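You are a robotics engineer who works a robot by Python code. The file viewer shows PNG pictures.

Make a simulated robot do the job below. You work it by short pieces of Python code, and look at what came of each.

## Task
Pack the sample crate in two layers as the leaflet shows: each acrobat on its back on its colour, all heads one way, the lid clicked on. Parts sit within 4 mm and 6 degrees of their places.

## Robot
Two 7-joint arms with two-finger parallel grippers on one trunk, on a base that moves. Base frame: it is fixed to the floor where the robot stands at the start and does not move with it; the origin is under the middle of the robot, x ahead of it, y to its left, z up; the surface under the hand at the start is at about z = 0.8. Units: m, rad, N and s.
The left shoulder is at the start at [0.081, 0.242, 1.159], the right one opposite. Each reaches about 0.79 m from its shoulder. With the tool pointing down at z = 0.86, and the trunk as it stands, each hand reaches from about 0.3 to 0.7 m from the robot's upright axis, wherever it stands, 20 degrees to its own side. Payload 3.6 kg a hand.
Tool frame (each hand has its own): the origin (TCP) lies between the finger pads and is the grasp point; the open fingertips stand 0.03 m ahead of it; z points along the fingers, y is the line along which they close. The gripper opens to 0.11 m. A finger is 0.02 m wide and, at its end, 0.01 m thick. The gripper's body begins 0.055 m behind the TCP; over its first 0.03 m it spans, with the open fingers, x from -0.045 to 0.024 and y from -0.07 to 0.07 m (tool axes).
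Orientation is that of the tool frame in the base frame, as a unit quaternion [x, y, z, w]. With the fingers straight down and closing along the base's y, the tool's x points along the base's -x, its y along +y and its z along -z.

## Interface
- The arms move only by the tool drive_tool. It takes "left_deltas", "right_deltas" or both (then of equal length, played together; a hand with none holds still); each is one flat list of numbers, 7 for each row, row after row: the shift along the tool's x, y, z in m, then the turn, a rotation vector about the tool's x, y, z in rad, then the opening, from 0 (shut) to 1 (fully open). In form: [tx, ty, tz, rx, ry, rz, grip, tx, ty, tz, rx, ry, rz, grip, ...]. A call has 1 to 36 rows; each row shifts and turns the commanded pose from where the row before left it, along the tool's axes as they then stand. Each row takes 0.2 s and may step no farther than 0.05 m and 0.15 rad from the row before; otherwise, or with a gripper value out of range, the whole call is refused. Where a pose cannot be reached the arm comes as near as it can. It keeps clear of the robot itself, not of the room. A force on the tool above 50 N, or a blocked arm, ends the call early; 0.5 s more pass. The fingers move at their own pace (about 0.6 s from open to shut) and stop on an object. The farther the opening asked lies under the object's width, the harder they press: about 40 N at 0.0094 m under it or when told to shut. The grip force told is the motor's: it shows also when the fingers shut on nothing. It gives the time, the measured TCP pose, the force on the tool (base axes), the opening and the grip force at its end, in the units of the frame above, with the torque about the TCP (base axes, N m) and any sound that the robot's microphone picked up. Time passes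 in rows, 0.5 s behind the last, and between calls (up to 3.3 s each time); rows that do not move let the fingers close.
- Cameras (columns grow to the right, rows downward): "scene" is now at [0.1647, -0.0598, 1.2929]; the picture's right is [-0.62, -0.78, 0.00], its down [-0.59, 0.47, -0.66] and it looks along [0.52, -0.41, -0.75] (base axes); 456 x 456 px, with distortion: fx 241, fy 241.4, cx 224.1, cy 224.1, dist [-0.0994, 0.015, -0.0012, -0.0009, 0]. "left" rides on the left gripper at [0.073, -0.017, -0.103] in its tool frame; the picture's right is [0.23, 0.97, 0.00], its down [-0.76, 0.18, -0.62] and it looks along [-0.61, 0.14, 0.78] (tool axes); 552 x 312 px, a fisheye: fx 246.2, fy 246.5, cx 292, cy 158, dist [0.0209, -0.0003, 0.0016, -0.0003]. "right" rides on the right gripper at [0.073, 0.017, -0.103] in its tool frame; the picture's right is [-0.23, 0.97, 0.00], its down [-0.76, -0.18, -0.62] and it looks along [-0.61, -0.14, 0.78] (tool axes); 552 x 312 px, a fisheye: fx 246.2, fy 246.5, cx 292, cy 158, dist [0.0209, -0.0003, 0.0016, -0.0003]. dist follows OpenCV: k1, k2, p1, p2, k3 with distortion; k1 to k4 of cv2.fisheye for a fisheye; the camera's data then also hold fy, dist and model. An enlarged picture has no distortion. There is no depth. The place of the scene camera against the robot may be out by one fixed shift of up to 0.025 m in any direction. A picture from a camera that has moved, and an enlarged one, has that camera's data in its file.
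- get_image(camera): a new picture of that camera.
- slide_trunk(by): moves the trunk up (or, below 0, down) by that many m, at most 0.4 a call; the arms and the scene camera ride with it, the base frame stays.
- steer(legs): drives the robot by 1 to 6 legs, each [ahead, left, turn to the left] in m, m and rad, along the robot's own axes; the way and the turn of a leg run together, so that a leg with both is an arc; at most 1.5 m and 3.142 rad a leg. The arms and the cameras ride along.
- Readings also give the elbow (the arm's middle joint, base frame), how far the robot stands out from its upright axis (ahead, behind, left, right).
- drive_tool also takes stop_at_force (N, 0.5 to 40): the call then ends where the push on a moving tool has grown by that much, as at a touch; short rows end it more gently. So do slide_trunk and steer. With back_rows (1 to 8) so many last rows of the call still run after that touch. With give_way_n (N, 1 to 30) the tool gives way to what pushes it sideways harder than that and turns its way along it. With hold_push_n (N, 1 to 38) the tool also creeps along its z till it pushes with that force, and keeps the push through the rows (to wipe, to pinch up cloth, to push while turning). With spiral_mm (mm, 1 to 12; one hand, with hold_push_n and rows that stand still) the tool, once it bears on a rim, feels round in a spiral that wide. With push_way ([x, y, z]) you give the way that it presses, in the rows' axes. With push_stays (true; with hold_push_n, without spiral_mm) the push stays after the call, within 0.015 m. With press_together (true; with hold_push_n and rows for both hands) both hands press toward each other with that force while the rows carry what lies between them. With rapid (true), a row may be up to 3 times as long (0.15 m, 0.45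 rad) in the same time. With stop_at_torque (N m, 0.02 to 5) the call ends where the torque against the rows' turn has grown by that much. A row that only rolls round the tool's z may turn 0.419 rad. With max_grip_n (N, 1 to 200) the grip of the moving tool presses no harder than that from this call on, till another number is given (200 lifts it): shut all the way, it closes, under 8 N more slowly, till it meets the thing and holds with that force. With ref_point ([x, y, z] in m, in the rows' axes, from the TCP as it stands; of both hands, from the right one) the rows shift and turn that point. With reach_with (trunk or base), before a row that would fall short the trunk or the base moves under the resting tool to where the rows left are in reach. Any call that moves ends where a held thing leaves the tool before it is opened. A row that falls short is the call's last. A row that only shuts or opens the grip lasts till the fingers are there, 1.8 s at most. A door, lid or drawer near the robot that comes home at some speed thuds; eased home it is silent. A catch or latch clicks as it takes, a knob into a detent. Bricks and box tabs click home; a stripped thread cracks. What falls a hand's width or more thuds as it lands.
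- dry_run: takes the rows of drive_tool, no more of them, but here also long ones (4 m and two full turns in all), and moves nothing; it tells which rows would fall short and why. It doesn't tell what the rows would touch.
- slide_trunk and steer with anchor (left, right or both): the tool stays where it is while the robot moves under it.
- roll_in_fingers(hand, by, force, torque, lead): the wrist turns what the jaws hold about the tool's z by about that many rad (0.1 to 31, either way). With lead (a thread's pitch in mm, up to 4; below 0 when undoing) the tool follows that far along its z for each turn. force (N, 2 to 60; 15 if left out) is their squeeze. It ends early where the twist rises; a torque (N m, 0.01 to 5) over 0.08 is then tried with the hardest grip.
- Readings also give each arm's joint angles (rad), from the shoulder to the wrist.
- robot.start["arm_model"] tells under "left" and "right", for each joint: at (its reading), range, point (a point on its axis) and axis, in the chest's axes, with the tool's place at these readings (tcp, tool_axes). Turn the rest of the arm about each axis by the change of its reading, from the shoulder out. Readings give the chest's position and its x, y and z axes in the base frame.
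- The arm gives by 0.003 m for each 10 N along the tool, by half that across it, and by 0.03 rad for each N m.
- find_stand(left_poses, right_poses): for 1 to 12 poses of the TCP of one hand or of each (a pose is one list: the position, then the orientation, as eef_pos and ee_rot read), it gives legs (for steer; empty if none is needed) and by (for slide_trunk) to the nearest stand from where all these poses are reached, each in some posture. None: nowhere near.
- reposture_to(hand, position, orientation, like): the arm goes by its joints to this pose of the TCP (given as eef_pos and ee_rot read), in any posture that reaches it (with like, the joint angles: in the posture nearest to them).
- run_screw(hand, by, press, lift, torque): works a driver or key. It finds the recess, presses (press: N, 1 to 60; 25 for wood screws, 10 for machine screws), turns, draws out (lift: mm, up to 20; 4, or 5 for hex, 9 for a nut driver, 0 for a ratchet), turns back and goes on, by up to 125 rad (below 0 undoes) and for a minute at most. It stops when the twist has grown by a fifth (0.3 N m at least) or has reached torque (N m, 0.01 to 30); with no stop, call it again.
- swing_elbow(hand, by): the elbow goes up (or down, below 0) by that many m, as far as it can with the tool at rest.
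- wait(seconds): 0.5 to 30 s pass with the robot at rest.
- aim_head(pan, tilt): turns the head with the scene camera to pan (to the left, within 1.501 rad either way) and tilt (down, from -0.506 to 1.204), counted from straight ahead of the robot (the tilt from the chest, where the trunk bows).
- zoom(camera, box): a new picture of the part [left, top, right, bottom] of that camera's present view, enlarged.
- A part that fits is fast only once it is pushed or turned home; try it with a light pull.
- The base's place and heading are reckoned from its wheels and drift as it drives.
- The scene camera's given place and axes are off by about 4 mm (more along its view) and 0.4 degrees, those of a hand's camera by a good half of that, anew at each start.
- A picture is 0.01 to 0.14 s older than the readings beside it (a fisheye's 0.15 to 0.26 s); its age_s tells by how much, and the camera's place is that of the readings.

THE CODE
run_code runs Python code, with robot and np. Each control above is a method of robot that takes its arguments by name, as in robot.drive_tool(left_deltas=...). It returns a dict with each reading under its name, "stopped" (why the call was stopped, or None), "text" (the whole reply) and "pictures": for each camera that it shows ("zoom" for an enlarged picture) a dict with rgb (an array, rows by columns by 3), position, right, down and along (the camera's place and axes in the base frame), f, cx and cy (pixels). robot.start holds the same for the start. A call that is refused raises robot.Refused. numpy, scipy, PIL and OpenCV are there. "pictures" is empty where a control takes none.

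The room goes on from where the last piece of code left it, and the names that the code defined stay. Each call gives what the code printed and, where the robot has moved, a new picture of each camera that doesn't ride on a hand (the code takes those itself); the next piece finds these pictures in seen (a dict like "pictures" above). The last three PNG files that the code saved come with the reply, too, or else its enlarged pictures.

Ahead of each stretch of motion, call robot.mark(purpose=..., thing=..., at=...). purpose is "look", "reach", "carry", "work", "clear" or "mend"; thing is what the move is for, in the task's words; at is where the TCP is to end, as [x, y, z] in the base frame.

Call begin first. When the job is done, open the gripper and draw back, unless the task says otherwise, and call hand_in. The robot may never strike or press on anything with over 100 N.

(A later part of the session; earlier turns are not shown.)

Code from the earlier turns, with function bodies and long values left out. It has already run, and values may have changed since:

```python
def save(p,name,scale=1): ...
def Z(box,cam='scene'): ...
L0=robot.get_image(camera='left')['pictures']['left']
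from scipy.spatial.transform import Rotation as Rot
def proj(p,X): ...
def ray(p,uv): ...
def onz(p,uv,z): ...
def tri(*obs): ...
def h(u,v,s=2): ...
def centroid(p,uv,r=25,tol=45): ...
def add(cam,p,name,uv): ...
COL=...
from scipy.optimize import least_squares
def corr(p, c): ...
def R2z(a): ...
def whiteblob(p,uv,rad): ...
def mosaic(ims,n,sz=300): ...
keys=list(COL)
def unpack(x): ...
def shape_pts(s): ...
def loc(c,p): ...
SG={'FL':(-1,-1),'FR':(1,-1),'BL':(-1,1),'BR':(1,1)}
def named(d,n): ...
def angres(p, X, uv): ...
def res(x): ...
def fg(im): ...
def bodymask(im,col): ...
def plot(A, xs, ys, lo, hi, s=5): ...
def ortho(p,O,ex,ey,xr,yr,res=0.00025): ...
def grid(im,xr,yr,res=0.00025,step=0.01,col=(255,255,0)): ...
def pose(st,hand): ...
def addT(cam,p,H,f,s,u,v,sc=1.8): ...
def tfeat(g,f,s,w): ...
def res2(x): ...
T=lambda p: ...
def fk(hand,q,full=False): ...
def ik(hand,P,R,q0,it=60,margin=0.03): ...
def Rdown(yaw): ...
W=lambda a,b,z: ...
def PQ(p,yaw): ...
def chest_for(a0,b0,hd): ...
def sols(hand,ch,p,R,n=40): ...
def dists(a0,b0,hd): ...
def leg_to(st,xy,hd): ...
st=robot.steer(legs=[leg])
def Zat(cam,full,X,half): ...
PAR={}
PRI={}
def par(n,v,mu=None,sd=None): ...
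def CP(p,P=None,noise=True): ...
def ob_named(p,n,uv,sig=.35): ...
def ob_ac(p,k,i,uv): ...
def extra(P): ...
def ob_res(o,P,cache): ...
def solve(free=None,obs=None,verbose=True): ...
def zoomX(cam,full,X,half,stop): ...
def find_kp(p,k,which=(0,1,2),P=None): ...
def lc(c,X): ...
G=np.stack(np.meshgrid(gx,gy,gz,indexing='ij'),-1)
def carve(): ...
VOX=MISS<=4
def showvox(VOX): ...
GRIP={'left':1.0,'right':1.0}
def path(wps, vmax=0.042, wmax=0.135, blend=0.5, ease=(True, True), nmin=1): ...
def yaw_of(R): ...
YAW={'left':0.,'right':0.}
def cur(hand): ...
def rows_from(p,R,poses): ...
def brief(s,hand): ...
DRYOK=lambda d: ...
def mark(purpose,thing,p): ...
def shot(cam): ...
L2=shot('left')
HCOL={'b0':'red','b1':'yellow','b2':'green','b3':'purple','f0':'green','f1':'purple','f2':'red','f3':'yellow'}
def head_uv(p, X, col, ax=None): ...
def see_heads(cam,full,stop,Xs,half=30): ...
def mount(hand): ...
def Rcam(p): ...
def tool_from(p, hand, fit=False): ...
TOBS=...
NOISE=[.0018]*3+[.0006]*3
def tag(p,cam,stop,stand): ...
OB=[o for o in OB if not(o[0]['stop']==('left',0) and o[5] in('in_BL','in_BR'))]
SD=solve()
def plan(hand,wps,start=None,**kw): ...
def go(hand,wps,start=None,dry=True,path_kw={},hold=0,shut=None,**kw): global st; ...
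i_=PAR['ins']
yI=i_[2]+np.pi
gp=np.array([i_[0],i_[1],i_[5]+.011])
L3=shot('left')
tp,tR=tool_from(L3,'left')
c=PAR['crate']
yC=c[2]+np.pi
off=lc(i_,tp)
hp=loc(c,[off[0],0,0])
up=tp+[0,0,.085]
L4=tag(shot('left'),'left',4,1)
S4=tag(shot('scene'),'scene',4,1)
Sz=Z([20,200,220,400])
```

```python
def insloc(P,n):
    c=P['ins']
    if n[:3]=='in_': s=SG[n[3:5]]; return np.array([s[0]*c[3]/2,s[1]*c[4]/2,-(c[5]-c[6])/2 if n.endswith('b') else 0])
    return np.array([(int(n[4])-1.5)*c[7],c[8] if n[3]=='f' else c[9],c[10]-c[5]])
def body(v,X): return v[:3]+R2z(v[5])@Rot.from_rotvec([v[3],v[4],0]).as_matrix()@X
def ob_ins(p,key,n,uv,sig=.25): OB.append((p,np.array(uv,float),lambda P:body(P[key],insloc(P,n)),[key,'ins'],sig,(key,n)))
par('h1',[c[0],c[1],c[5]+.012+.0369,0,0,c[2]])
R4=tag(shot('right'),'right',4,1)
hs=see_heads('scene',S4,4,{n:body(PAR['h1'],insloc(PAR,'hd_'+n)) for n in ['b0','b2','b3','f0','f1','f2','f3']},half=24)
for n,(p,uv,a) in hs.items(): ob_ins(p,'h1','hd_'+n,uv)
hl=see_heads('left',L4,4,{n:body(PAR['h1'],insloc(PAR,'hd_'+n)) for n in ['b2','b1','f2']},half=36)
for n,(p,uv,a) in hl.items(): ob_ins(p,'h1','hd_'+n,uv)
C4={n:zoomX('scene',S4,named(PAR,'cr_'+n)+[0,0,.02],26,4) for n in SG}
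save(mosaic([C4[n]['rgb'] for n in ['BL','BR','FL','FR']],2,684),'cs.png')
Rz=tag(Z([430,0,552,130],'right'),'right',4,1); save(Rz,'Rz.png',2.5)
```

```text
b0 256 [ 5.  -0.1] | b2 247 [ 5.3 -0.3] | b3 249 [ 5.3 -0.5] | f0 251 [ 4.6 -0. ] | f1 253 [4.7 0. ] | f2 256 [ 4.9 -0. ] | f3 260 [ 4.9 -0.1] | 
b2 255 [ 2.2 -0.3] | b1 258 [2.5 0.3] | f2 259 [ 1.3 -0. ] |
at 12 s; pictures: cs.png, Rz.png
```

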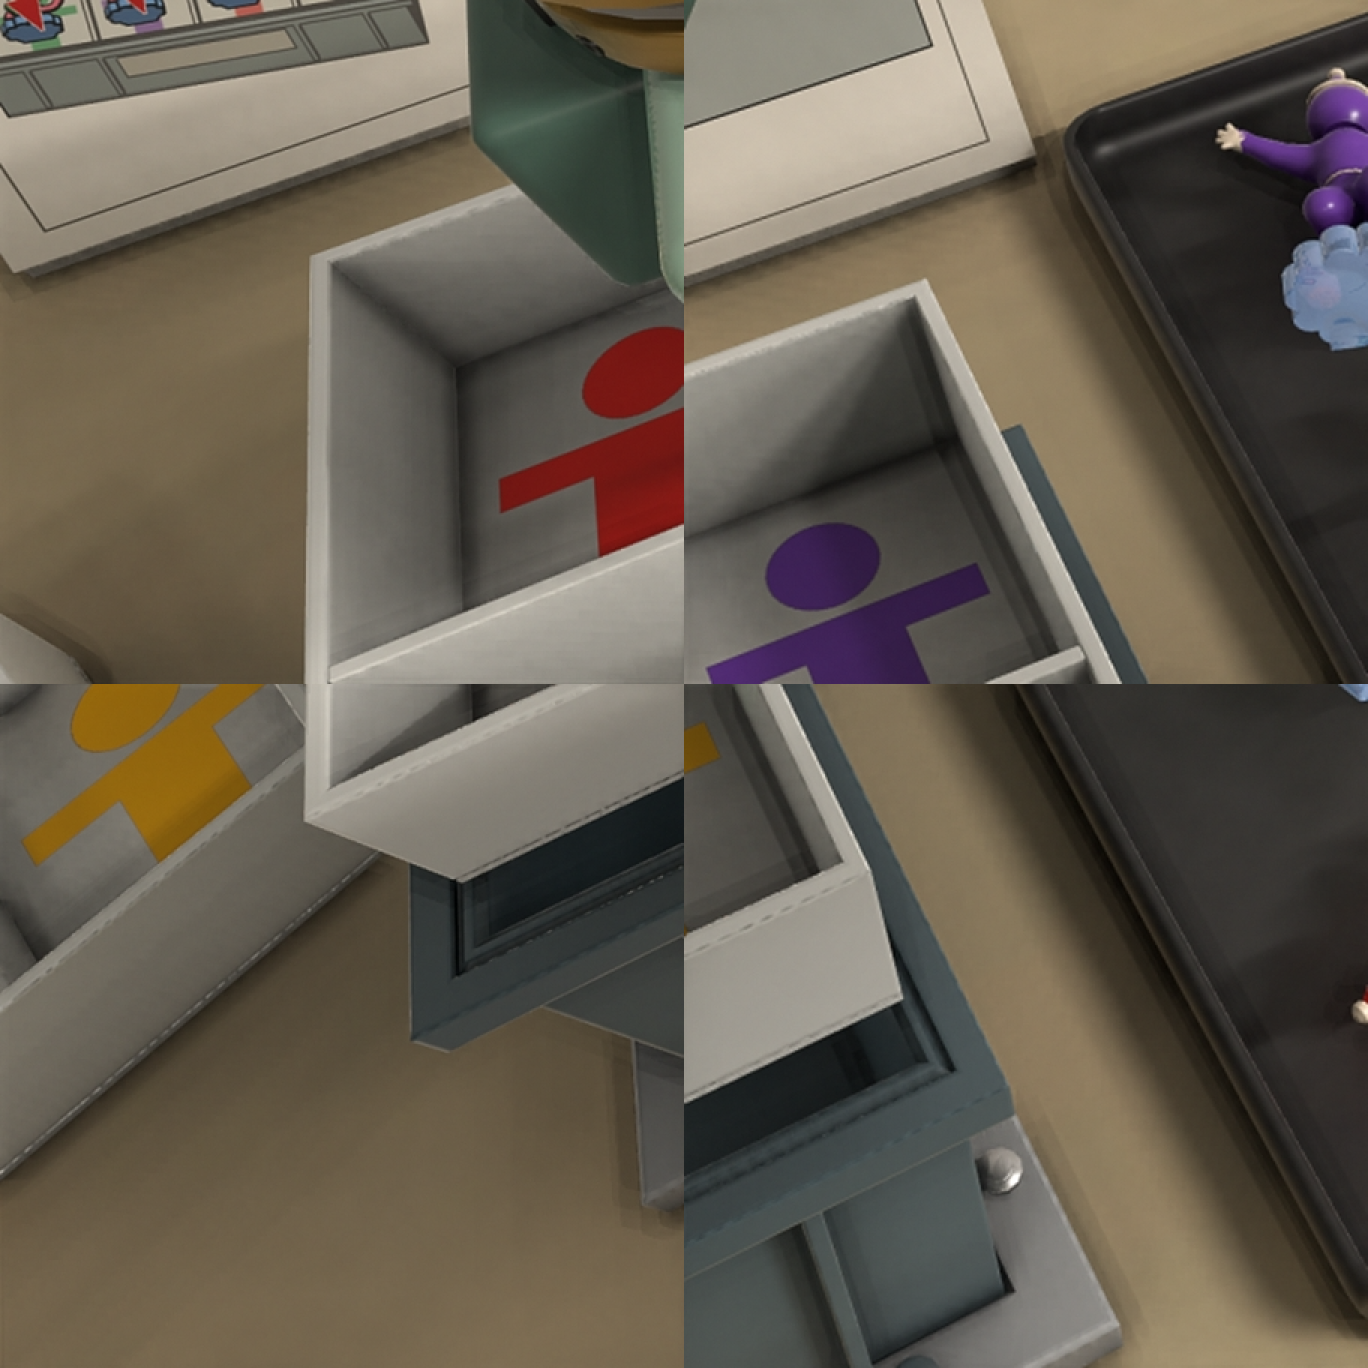

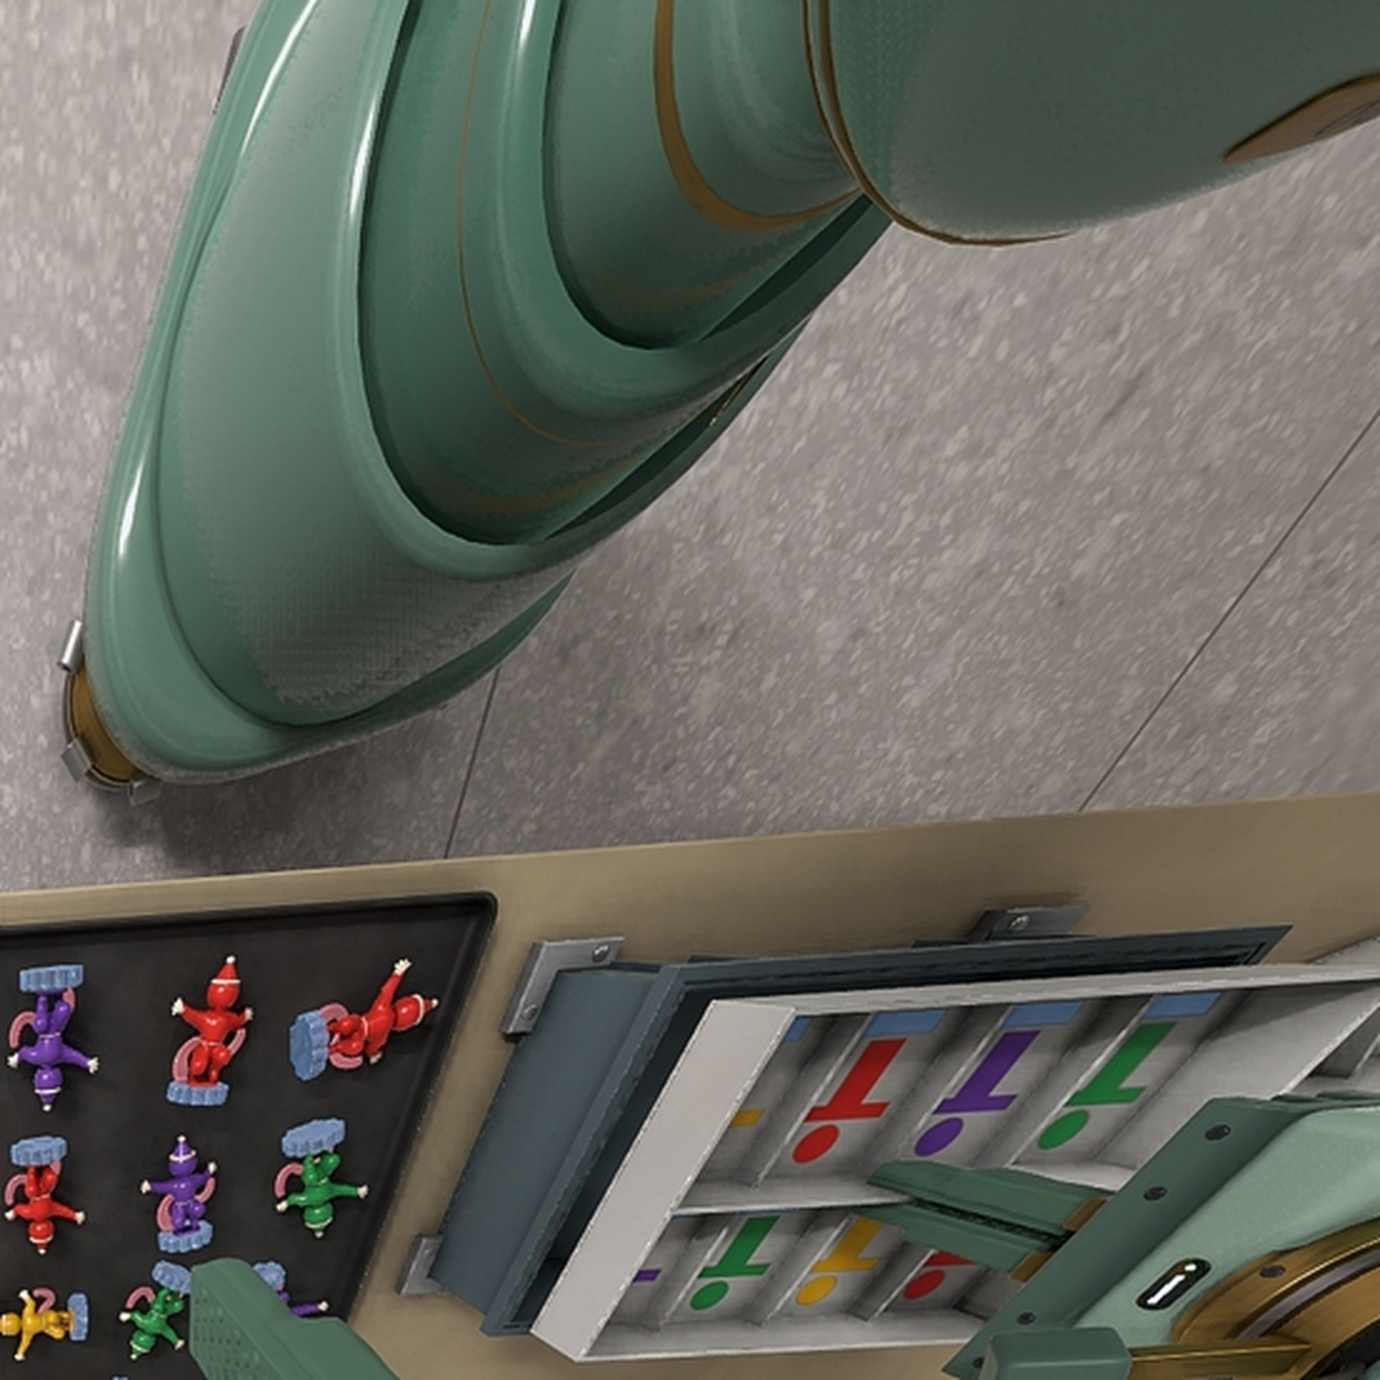

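```python
PRI[('scene',0)]=(np.zeros(6),np.array([.0018]*3+[.004]*3)); PRI[('scene',1)]=(np.zeros(6),np.array(NOISE))
for t_,n,u,v in [('BL','in_BL',311,255),('BR','in_BR',241,279),('FL','in_FL',304,134),('FR','in_FR',187,188),('FL','in_FLb',463,198),('FR','in_FRb',218,313)]: ob_ins(C4[t_],'h1',n,h(u,v,1.5),.4)
for t_,u,v in [('BR',338,425),('FL',411,357),('FR',328,405)]: ob_named(C4[t_],'cr_'+t_,h(u,v,1.5),.25)
for n,u,v in [('in_FR',789,1008),('in_FRb',716,1000),('in_BR',580,1360),('in_BRb',530,1333)]: ob_ins(Rz,'h1',n,h(u,v,2.5),.5)
ob_named(Rz,'cr_FL',h(1291,926,2.5),.5); ob_named(Rz,'cr_scrR',h(601,951,2.5),.5)
hr=see_heads('right',R4,4,{n:body(PAR['h1'],insloc(PAR,'hd_'+n)) for n in ['f0','f1','f2','b1','b2']},half=14)
for n,(p,uv,a) in hr.items():
    if a>225: ob_ins(p,'h1','hd_'+n,uv,.35)
for k in [(0,0),(1,0),(0,1),(1,1)]:
    for cam,full in [('right',R4),('scene',S4)]:
        p=zoomX(cam,full,loc(PAR[k],[0,-.03,.82]),21,4)
        for i,uv in find_kp(p,k).items(): ob_ac(p,k,i,uv)
SD=solve()
for n in ['left','right','scene','crate','ins','shape','h1',('left',4),('scene',4),('scene',0)]: print(n,PAR[n],SD[n])
c=PAR['crate']; print('insert in crate',lc(c,PAR['h1'][:3]),np.degrees(PAR['h1'][5]-c[2]),np.degrees(PAR['h1'][3:5]))
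tp,tR=tool_from(L4,'left',True); print(tp,np.degrees(yaw_of(tR)),np.degrees(tR[:2,2]))
```

```text
f1 253 [2.2 3.9] | f2 259 [2.2 3.8] | b1 258 [3.4 4.3] | b2 251 [3.1 4. ] | 
rms 0.93 outliers [(('right', 4), ('h1', 'in_FR'), [2.8, -0.0]), (('scene', 4), ((1, 0), 0), [-5.6, -0.9])]
left [-0.0061 -0.0016  0.0028  0.0001 -0.0009  0.0024] [0.0016 0.0014 0.0012 0.0002 0.0005 0.0011]
right [ 0.0041  0.0003 -0.     -0.0033 -0.0008 -0.0003] [0.0015 0.0013 0.0011 0.0002 0.0005 0.0011]
scene [ 0.0031  0.0028 -0.0008 -0.0071  0.0075 -0.0161] [0.0014 0.0016 0.0015 0.0009 0.0008 0.0011]
crate [ 0.4493 -0.3716 -1.9767  0.2612  0.1872  0.8899] [0.0006 0.0005 0.0014 0.0005 0.0004 0.0012]
ins [ 0.5859 -0.0928 -1.5605  0.2376  0.1642  0.8775  0.8042  0.0588 -0.0173  0.0635  0.8429] [0.0007 0.0007 0.0016 0.0005 0.0004 0.0012 0.0013 0.0001 0.0003 0.0003 0.0012]
shape [ 0.8238 -0.0258  0.8282  0.0183 -0.026   0.8174] [0.0013 0.0001 0.0013 0.0002 0.0002 0.0013]
h1 [ 0.4491 -0.3736  0.9414  0.0052 -0.0056 -1.9773] [0.0006 0.0005 0.0012 0.0028 0.0025 0.0019]
('left', 4) [-0.      0.0004  0.0003  0.0005  0.0001 -0.0005] [0.0017 0.0017 0.0017 0.0006 0.0005 0.0006]
('scene', 4) [ 0.0009  0.0008 -0.0008  0.0005  0.0001  0.0002] [0.0015 0.0015 0.0015 0.0007 0.0005 0.0005]
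('scene', 0) [-0.0005  0.0002 -0.0001 -0.0024 -0.001   0.0022] [0.0013 0.0014 0.0013 0.0012 0.0009 0.0008]
insert in crate [0.0019 0.0006 0.9414] -0.0351692504016014 [ 0.2985 -0.3224]
[ 0.4494 -0.3732  0.9507] 66.58233657821079 [ 0.2861 -0.1274]
at 12 s; pictures: 189_zoom.png, 190_zoom.png, 191_zoom.png
```

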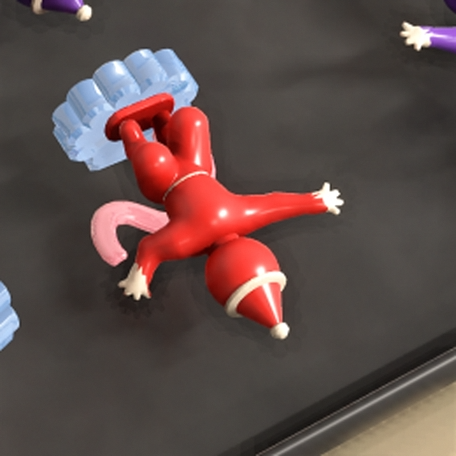

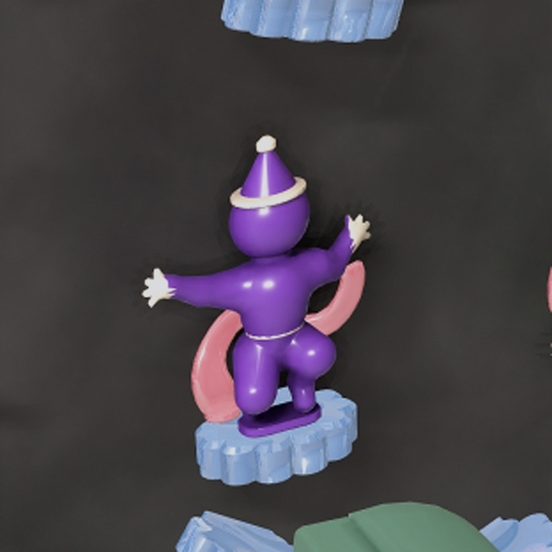

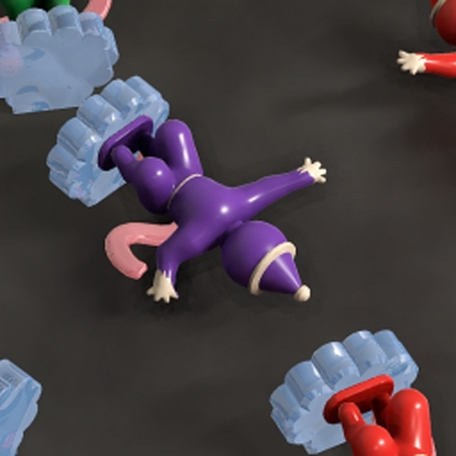

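```python
OB=[o for o in OB if not((o[0]['stop']==('right',4) and o[5]==('h1','in_FR')) or (o[0]['stop']==('scene',4) and o[5]==((1,0),0)))]
d=np.r_[c[:2]-PAR['h1'][:2],0]; y=yaw_of(tR)+c[2]-PAR['h1'][5]
drop=PAR['h1'][2]-(.807+.0367)
p1=tp+d+[0,0,-.008]; p2=tp+d+[0,0,-drop-.004]
mark('carry','first insert',p2)
go('left',[(p1,y,0,.2),(p2,y,0,.3)],start=(tp,tR),stop_at_force=7); print(p2)
```

```text
t=16.2 left pos [ 0.4491 -0.369   0.8528] yaw 66.59 tilt [0.07 0.32] F [-0.4, -0.4, 6.4] Tq [0.27, -0.19, 0.04] w 0.0021 gf 39.9 q [1.702, 0.14, -1.892, 1.585, -2.046, 1.48, -0.714] elbow [0.4576, -0.0952, 1.1387] stopped None
   > left joints allow a turn about the tool's z of: [2.269, -4.189]
   err mm [-0.5  2.2  3.8]
[ 0.4496 -0.3712  0.849 ]
at 16 s; pictures: scene
```

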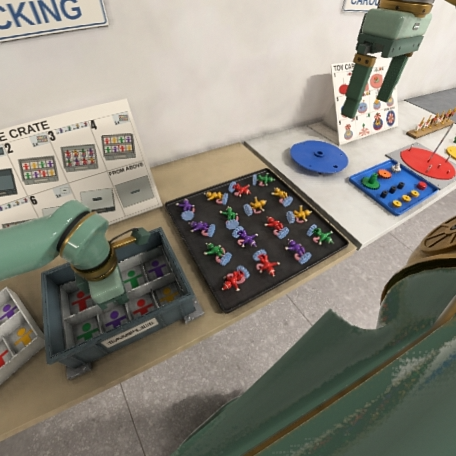

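```python
p,R=pose(st,'left'); y=yaw_of(R); i_=PAR['ins']; yI=i_[2]+np.pi
h2=np.array([i_[0],i_[1],.91])
mark('clear','first insert',h2)
rows0=[0,0,0,0,0,0,.18]*2; GRIP['left']=.18
rows,S=plan('left',[(p+[0,0,.03],y,.2,.6),(p+[0,0,.115],y,.25),(h2+[0,0,.05],yI,.3),(h2,yI,.3,.8)])
d=robot.dry_run(left_deltas=rows0+rows); print(d['text'])
if DRYOK(d):
    st=robot.drive_tool(left_deltas=rows0+rows); GRIP['left']=.3; YAW['left']=yI; brief(st,'left')
S5=tag(shot('scene'),'scene',5,1); Sz=Z([30,215,210,395]); save(Sz,'Sz.png',2.5)
L5=tag(shot('left'),'left',5,1); save(L5,'L5.png',2)
```

```text
every row is in reach
t=20.9 left pos [ 0.5864 -0.0916  0.9022] yaw 90.81 tilt [ 0.08 -0.4 ] F [-0.1, 0.1, 0.5] Tq [-0.03, 0.03, 0.01] w 0.0323 gf 0.0 q [1.861, 0.876, -1.944, 1.667, -1.958, 1.518, -0.998] elbow [0.4119, 0.1287, 1.1734] stopped None
   > left joints allow a turn about the tool's z of: [1.92, -4.538]
at 21 s; pictures: scene, Sz.png, L5.png
```

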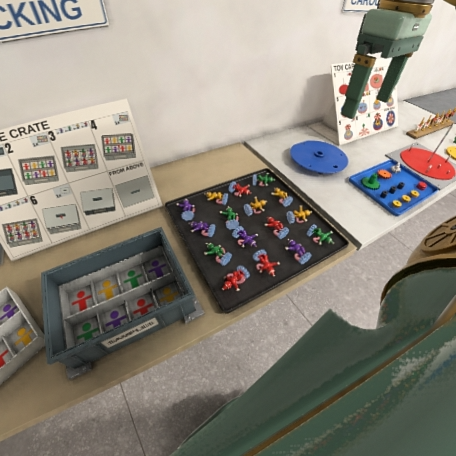

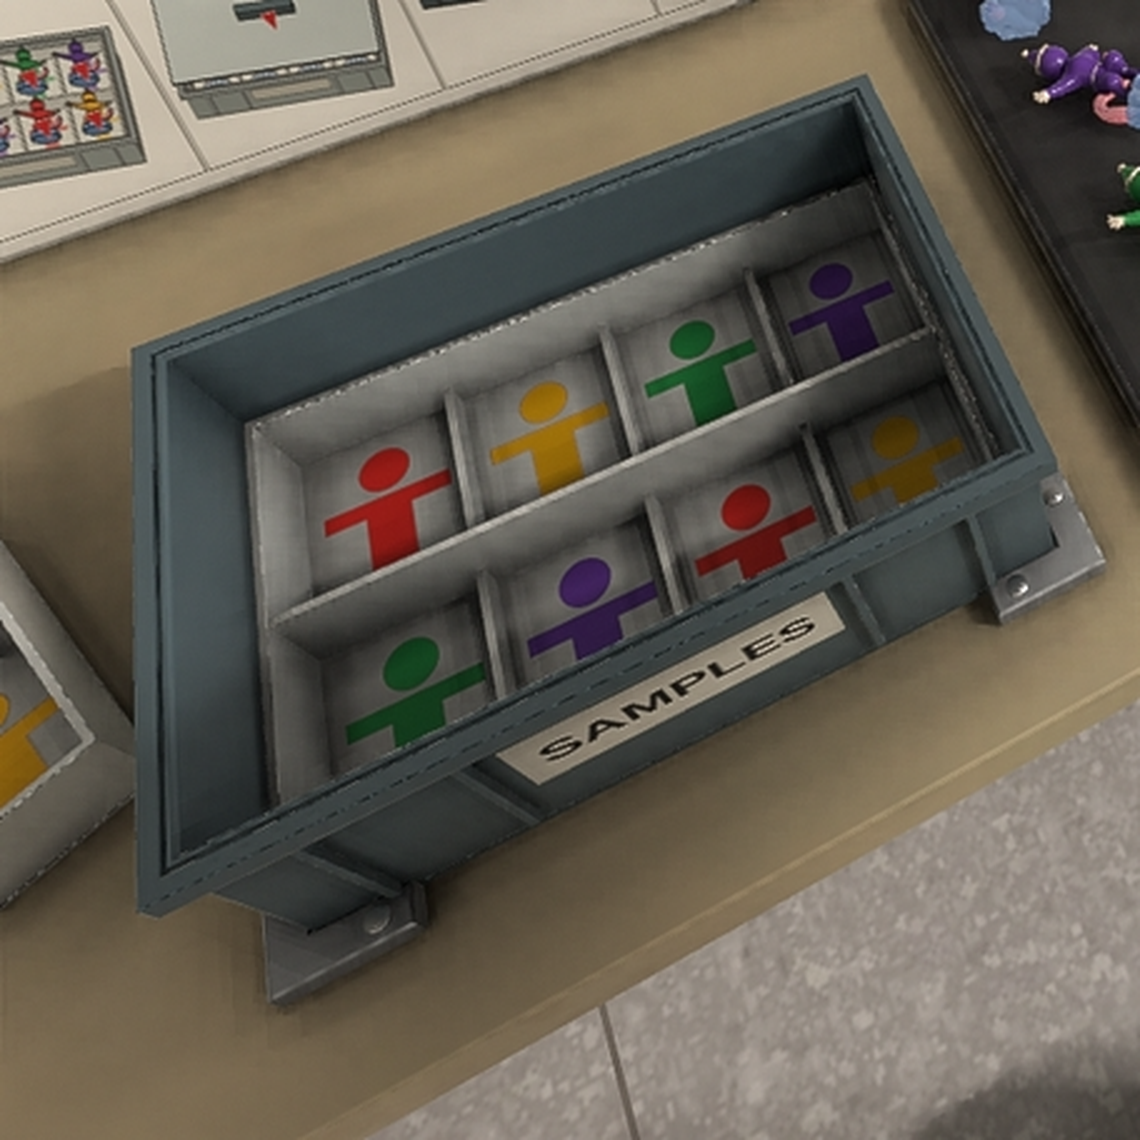

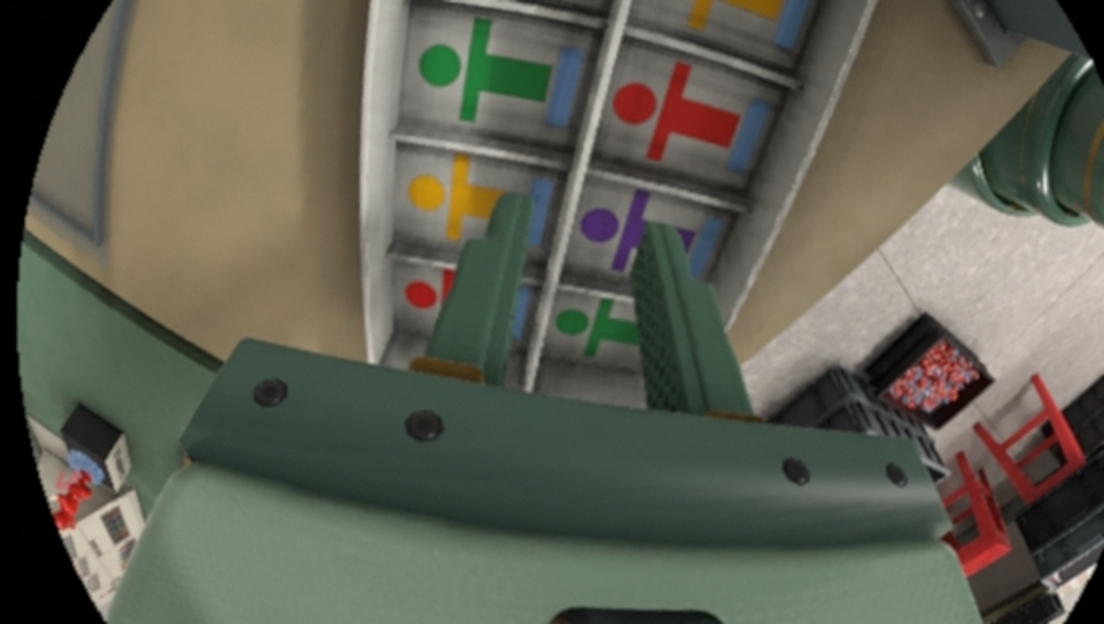

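```python
par('i1',[c[0],c[1],.8437,0,0,c[2]],None,[.01,.01,.01,.0005,.0005,.02])
hs=see_heads('scene',S5,5,{n:body(PAR['i1'],insloc(PAR,'hd_'+n)) for n in HCOL},half=20)
for n,(p,uv,a) in hs.items(): ob_ins(p,'i1','hd_'+n,uv)
A5=Z([2,217,40,255]); A3=Z([60,141,98,179])
save(A5,'A5.png',3.2); save(A3,'A3.png',3.2)
i_=PAR['ins']; z=zoomX('left',L5,loc(i_,[.0294,.0405,.806]),60,5)
xr=(-.005,.065);yr=(-.005,.09)
save(grid(ortho(CP(z),[i_[0],i_[1],i_[10]-.0367],R2z(i_[2])[:,0],R2z(i_[2])[:,1],xr,yr,.0001),xr,yr,.0001,.005),'cell.png')
```

```text
b0 252 [1.  1.8] | b1 252 [0.8 1.8] | b2 245 [0.9 1.7] | b3 248 [0.7 1.6] | f0 248 [0.9 1.9] | f1 249 [0.9 1.8] | f2 254 [0.8 1.7] | f3 254 [0.9 1.7] |
at 21 s; pictures: A5.png, A3.png, cell.png
```

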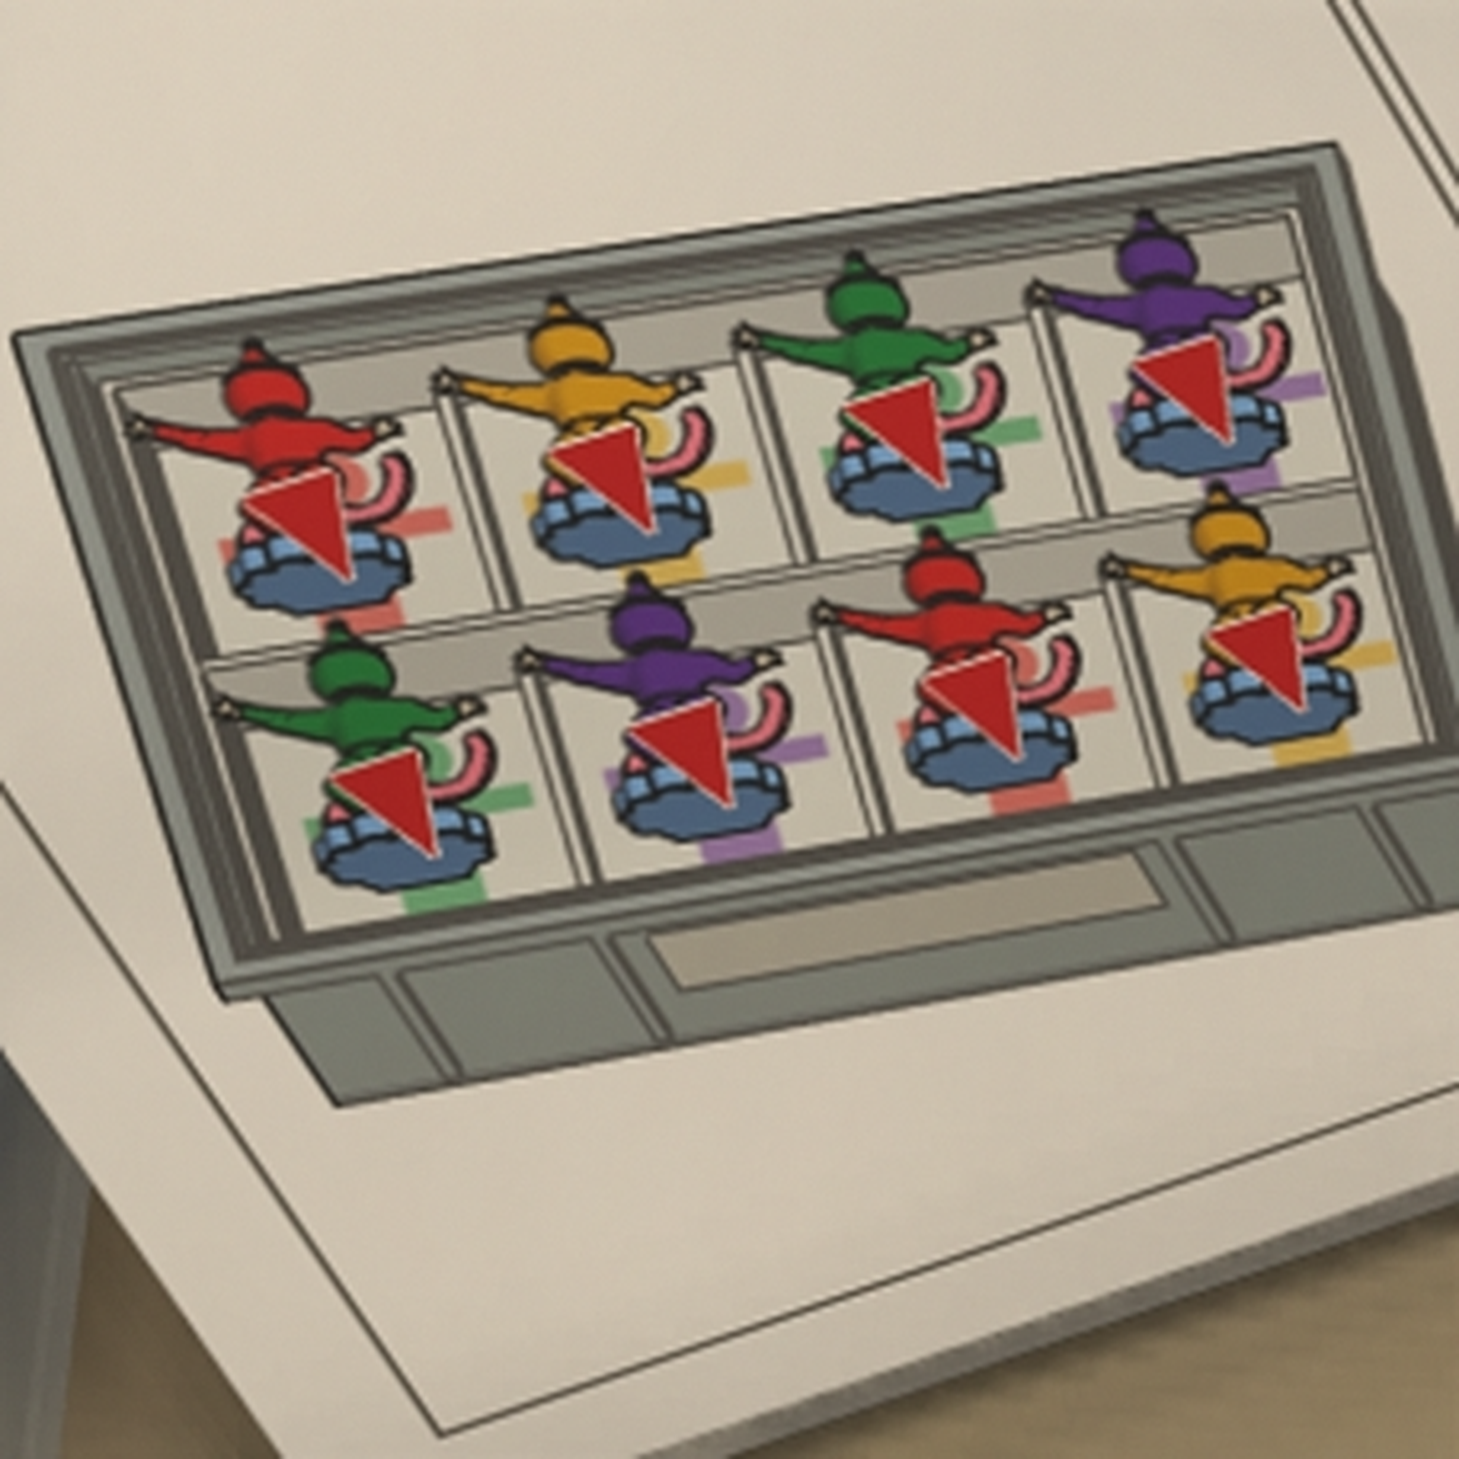

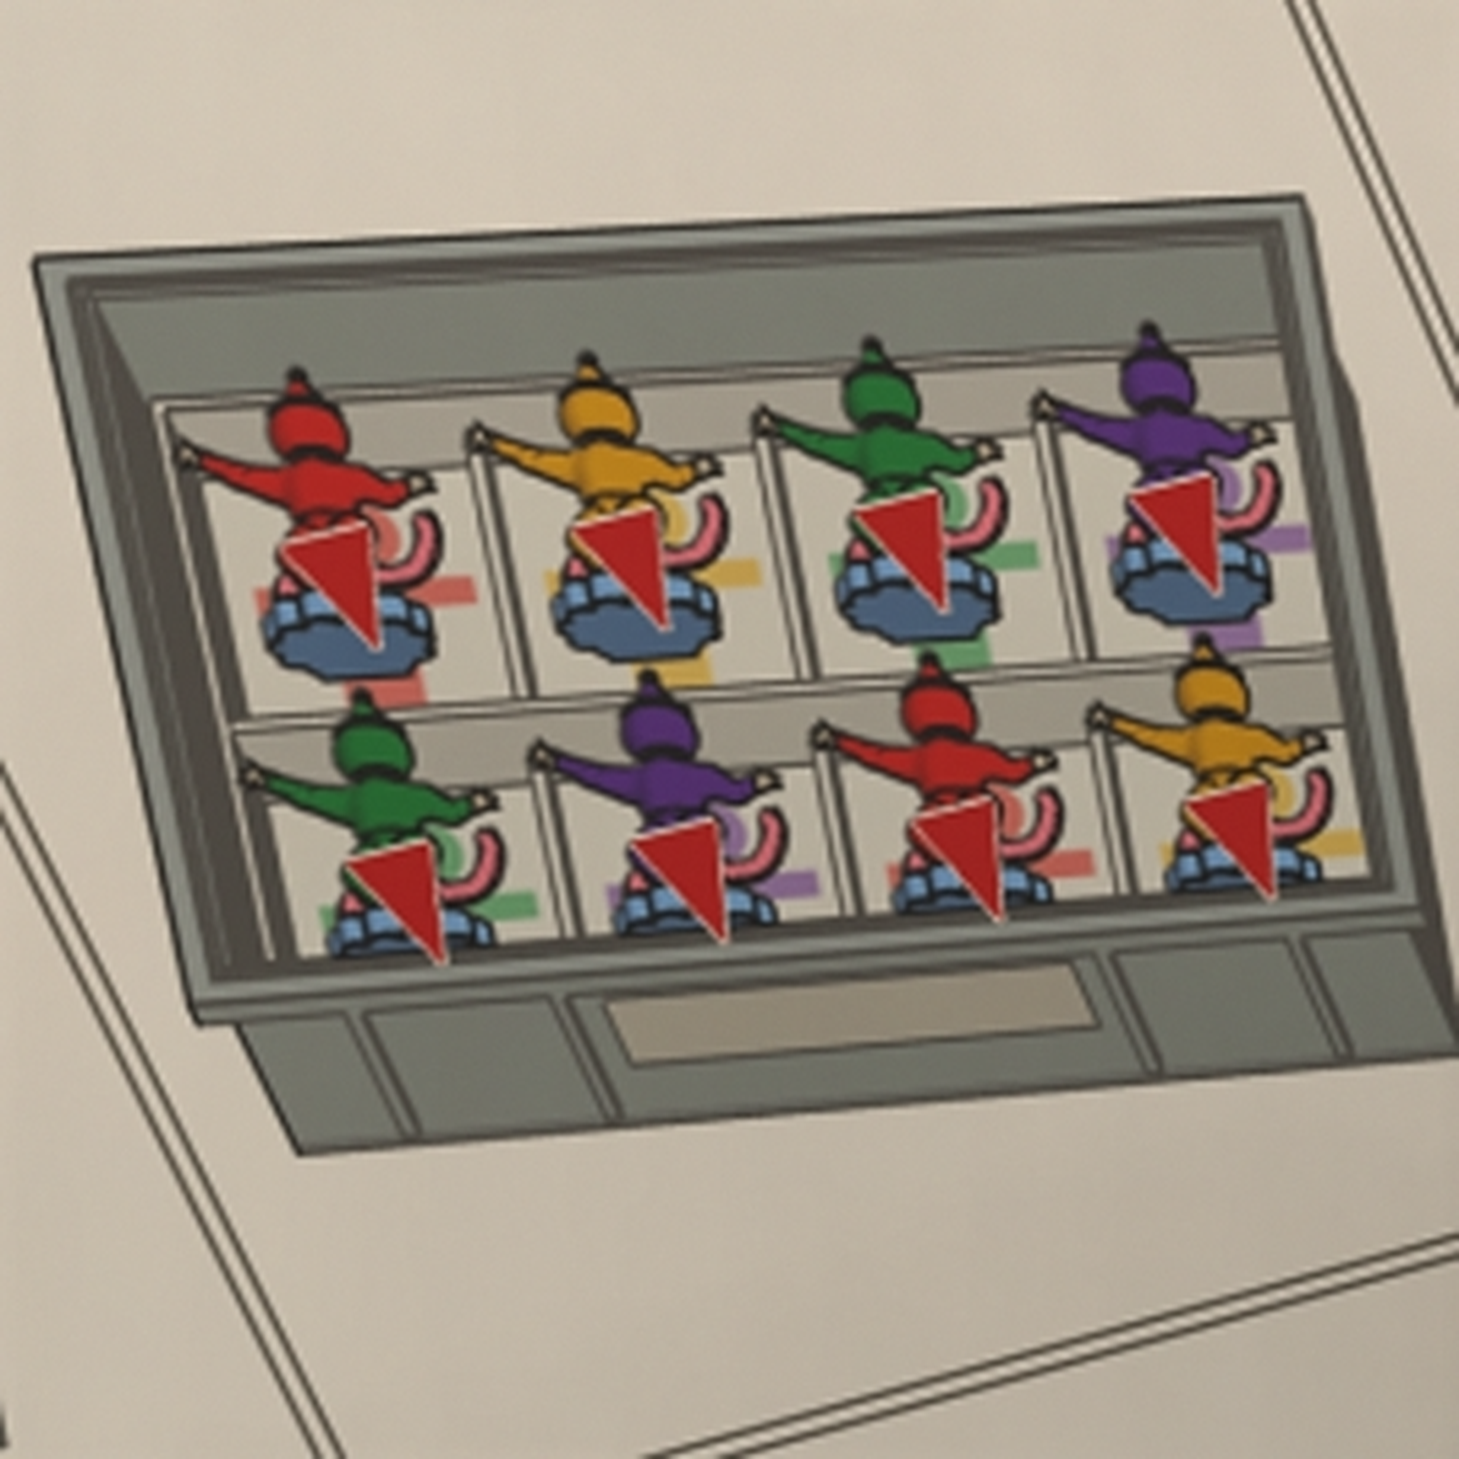

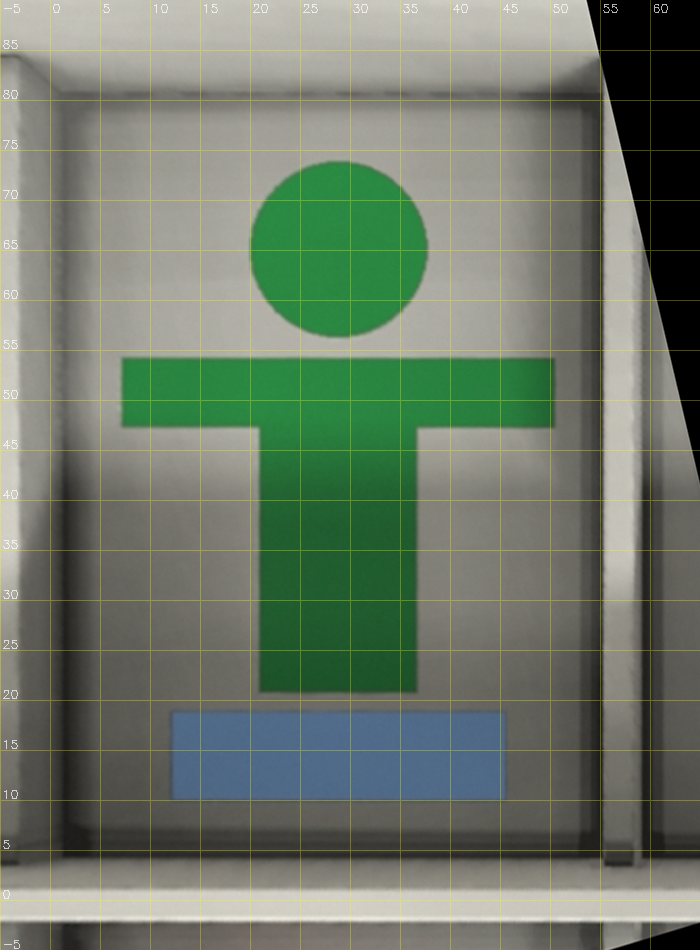

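```python
cells=['b0','b1','b2','b3','f0','f1','f2','f3']
cc=lambda n:np.array([(int(n[1])-1.5)*58.8,40.0 if n[0]=='b' else -40.0,0])
zf=3+36.7+2.2; zt=3+73.4
fix=[((-130.6,93.6,85.7),(14,335)),((130.6,93.6,85.7),(1337,145)),((-130.6,-93.6,85.7),(217,983)),((-123.5,-86.5,0),(337,1107)),((-116,78.5,zt),(115,392)),((116,78.5,zt),(1287,222)),((-116,0,zt),(203,669))]
for n,uv in zip(cells,[(449,519),(748,473),(1039,428),(1321,384),(531,796),(827,746),(1113,698),(1392,653)]): fix.append((cc(n)+[21.7,8.4,zf],uv))
kp=[[(252,345),(557,301),(854,257),(1144,215),(336,627),(637,578),(930,533),(1217,487)],[(139,428),(446,382),(746,337),(1039,293),(225,708),(528,660),(824,613),(1114,566)],[(386,427),(688,382),(980,339),(1266,295),(470,706),(767,658),(1055,611),(1338,566)],[(322,586),(622,537),(916,491),(1203,444),(405,863),(702,812),(992,763),(1275,715)]]
Sx=np.vstack([shape_pts(PAR['shape'])*1000-[0,0,PAR['shape'][0]*1000],[-3.2,-68.3,-3.5]])
A=[]
for X,uv in fix: X=np.r_[X,1]; A+=[np.r_[X,0,0,0,0,-uv[0]*X[:3]],np.r_[0,0,0,0,X,-uv[1]*X[:3]]]
m0=np.linalg.lstsq(np.array(A),np.ravel([uv for X,uv in fix]),rcond=None)[0]
def pj(m,X): M=np.r_[m,1].reshape(3,4); v=M@np.r_[X,1]; return v[:2]/v[2]
def f(x):
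    r=[pj(x[:11],X)-uv for X,uv in fix]
    for i in range(4):
        for n,uv in zip(cells,kp[i]): r.append(pj(x[:11],cc(n)+[x[11],33.3,x[12]]+R2z(x[13])@Rot.from_rotvec([0,x[14],0]).as_matrix()@Sx[i])-uv)
    return np.r_[np.ravel(r),x[14]/.02]
s=least_squares(f,np.r_[m0,3,80,0,0],x_scale='jac'); print(s.x[11:13],np.degrees(s.x[13:]),np.abs(s.fun).mean(),np.abs(s.fun).max())
print(s.fun[:14].round(1)); print(s.fun[30:-1].reshape(4,8,2).mean(1))
V=G[VOX]*1000; V=V[V[:,2]>803]; Vr=V@R2z(s.x[13]).T+[s.x[11],33.3,0]; print(Vr.min(0),Vr.max(0))
```

```text
[  1.8751 101.6998] [ 1.6294 -0.126 ] 1.5441662805553864 7.239526296826227
[-1.1 -1.4 -0.3 -1.  -0.5  3.9  0.8 -1.6  3.   0.7  2.8 -1.   0.  -0.7]
[[ 0.9819 -2.8445]
 [-1.8054 -0.3865]
 [-0.6369  0.0538]
 [ 1.4296  3.196 ]]
[-25.5449 -35.7148 803.5   ] [ 23.163   34.3138 835.5   ]
at 21 s; pictures: none, as the robot has not moved
```

```python
for k in [(0,0),(1,0),(0,1),(1,1),(2,1)]:
    p=zoomX('scene',S5,loc(PAR[k],[0,-.03,.82]),21,5)
    for i,uv in find_kp(p,k).items(): ob_ac(p,k,i,uv)
SD=solve()
for n in ['crate','i1','shape']: print(n,PAR[n],SD[n])
c=PAR['crate']; TH=c[2]+np.pi/2; ex=R2z(c[2])[:,0]; ey=R2z(c[2])[:,1]
VP=G[VOX]-[0,0,.8215]; VP=VP[VP[:,2]>-.0175]      # acrobat points, origin at the hat tip
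AY=np.radians(2.0)       # the acrobat's own axis in my model frame
GP=np.array([-.0023,-.046,-.0035])   # fingertip centre in the model frame
TGT=np.array([.0023,.0333])          # hat tip in the cell
def apose(k): a=PAR[k]; return np.array([a[0],a[1],PAR['shape'][0]]),R2z(a[2])
def wrap(a): return (a+np.pi)%(2*np.pi)-np.pi
for k in keys:
    P,R=apose(k); g=P+R@GP; Rg=R@R2z(-AY); best=1
    for j in keys:
        if j==k: continue
        Pj,Rj=apose(j); Q=((VP[::7]@Rj.T+Pj)-g)@Rg
        dx=np.maximum(np.abs(Q[:,0])-(.017+.010),0); dy=np.maximum(np.abs(Q[:,1])-.010,0); best=min(best,np.hypot(dx,dy).min())
    print(k,COL[k],round(best*1000),round(np.degrees(wrap(PAR[k][2]-AY-c[2]))),end=' | ')
def grasp_pose(k,psi):
    P,R=apose(k); y=PAR[k][2]-AY+np.pi/2; y=y+np.pi*np.round((TH+np.radians(psi)-y)/np.pi)
    return P+R@GP+[0,0,.03],y
def cell_pose(ins,n):
    v=PAR[ins]; return body(v,np.array([(int(n[1])-1.5)*PAR['ins'][7],(.0402 if n[0]=='b' else -.0402),PAR['ins'][10]-PAR['ins'][5]])),v[5]
k=(1,0); g,y=grasp_pose(k,22); print('\n',g,np.degrees(y-TH))
cp,cy=cell_pose('i1','b2')
go('right',[(g+[0,0,.07],y,.31),(g+[0,0,.036],y,.31)],dry='only')
go('right',[(g+[0,0,.07],y,.31),(g,y,.31),(g+[0,0,.1],y,.31),(cp+[0,0,.14],TH,.31),(cp+[0,0,.044],TH,.31)],dry='only')
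```

```text
rms 0.57 outliers [(('scene', 5), ((2, 1), 0), [-0.7, -1.3])]
crate [ 0.4495 -0.3715 -1.9766  0.2612  0.1873  0.89  ] [0.0006 0.0005 0.0014 0.0005 0.0004 0.0012]
i1 [ 0.4486 -0.3704  0.8441 -0.     -0.     -1.977 ] [0.0009 0.0007 0.0015 0.0005 0.0005 0.0022]
shape [ 0.824  -0.0258  0.8284  0.0183 -0.0259  0.8176] [0.0012 0.0001 0.0012 0.0001 0.0002 0.0013]
(0, 0) red 20 106 | (0, 1) red 23 176 | (0, 2) purple 35 3 | (0, 3) green 31 -164 | (1, 0) green 31 20 | (1, 1) purple 24 -167 | (1, 2) red 20 6 | (1, 3) yellow 26 -102 | (2, 0) purple 22 41 | (2, 1) green 20 -20 | (2, 2) yellow 25 -88 | (2, 3) yellow 29 2 | (3, 0) purple 34 -17 | (3, 1) yellow 19 45 | (3, 2) red 15 -151 | (3, 3) green 28 -122 | 
 [ 0.3611 -0.5884  0.8505] 19.965124910693984
11 rows; dry: every row is in reach
22 rows; dry: right hand would fall short: row 17, 18, 19, 20, 21, 22 (row 17: joint 1, 2 at its end (1 is at the shoulder); short by 0.009 m and 0.017 rad; another posture of the arm reaches the last pose; with reach_with the robot looks for a place from which the rows are in reach)
at 21 s; pictures: scene, 214_zoom.png, 215_zoom.png, 216_zoom.png
```

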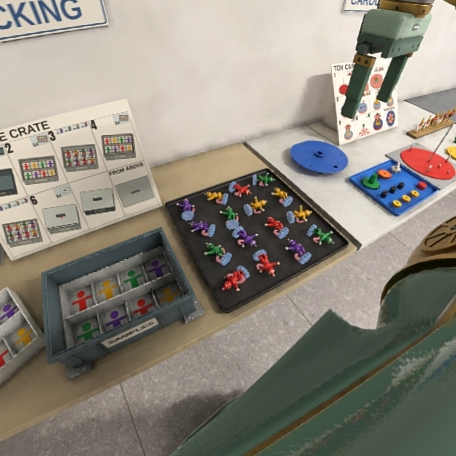

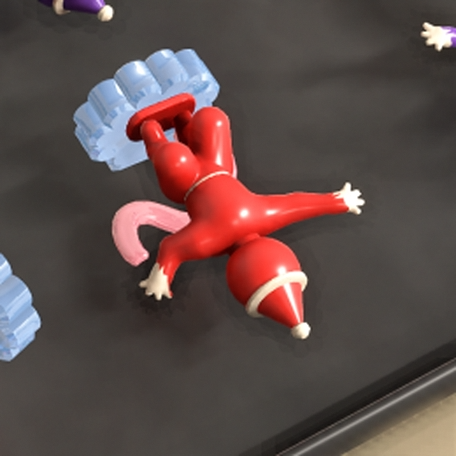

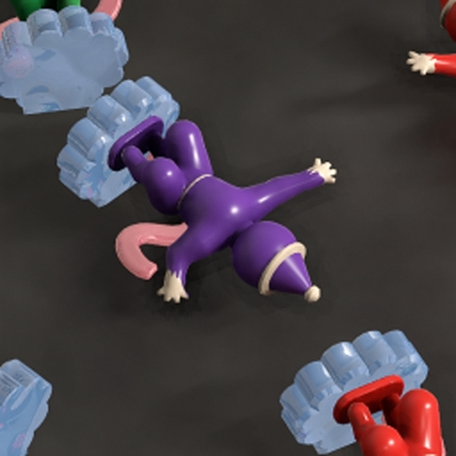

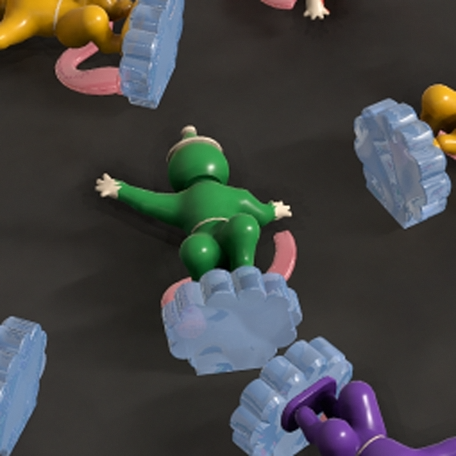

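```python
def chest(): return np.array(st['chest position']),np.array(st['chest axes']).T
def ikw(hand,p,y,q0):
    cp_,cR=chest(); return ik(hand,cR.T@(p-cp_),cR.T@Rdown(y),q0)
def fkw(hand,q):
    cp_,cR=chest(); P,R,pts,_=fk(hand,q,True); return cp_+cR@P,cR@R,cp_+cR@pts[3]
q0=np.array(st['right_joint angles']); print(q0,fkw('right',q0)[0],st['right_eef_pos'])
hp=g+[0,0,.13]
q1,e=ikw('right',hp,y,[1.6,1.1,-1.7,2.1,1.9,-1.7,1.4]); print(q1,e,fkw('right',q1)[2])
for t in np.linspace(0,1,9):
    P,R,E=fkw('right',q0+(q1-q0)*t); print(T(P).round(3),P[2].round(3),'tilt',np.degrees(np.arccos(-R[2,2])).round(0),'elbow',T(E).round(2),E[2].round(2))
```

```text
[ 0.585  2.286 -0.264  1.934  2.859 -1.883  0.71 ] [ 0.2111 -0.789   1.1755] [0.2117, -0.7894, 1.1754]
[ 1.8332  1.0223 -1.6376  2.1597  2.2198 -1.8864  1.5636] 6.265050563750394e-07 [ 0.1599 -0.7964  1.1742]
[0.642 0.505] 1.176 tilt 0.0 elbow [0.7  0.22] 1.35
[0.653 0.502] 1.13 tilt 6.0 elbow [0.73 0.22] 1.3
[0.644 0.507] 1.083 tilt 11.0 elbow [0.75 0.23] 1.25
[0.615 0.519] 1.043 tilt 15.0 elbow [0.76 0.26] 1.21
[0.574 0.533] 1.013 tilt 17.0 elbow [0.76 0.29] 1.18
[0.526 0.545] 0.993 tilt 17.0 elbow [0.75 0.34] 1.15
[0.477 0.555] 0.983 tilt 14.0 elbow [0.73 0.38] 1.15
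[0.433 0.56 ] 0.979 tilt 8.0 elbow [0.7  0.42] 1.15
[0.398 0.564] 0.98 tilt 0.0 elbow [0.67 0.46] 1.17
at 21 s; pictures: none, as the robot has not moved
```

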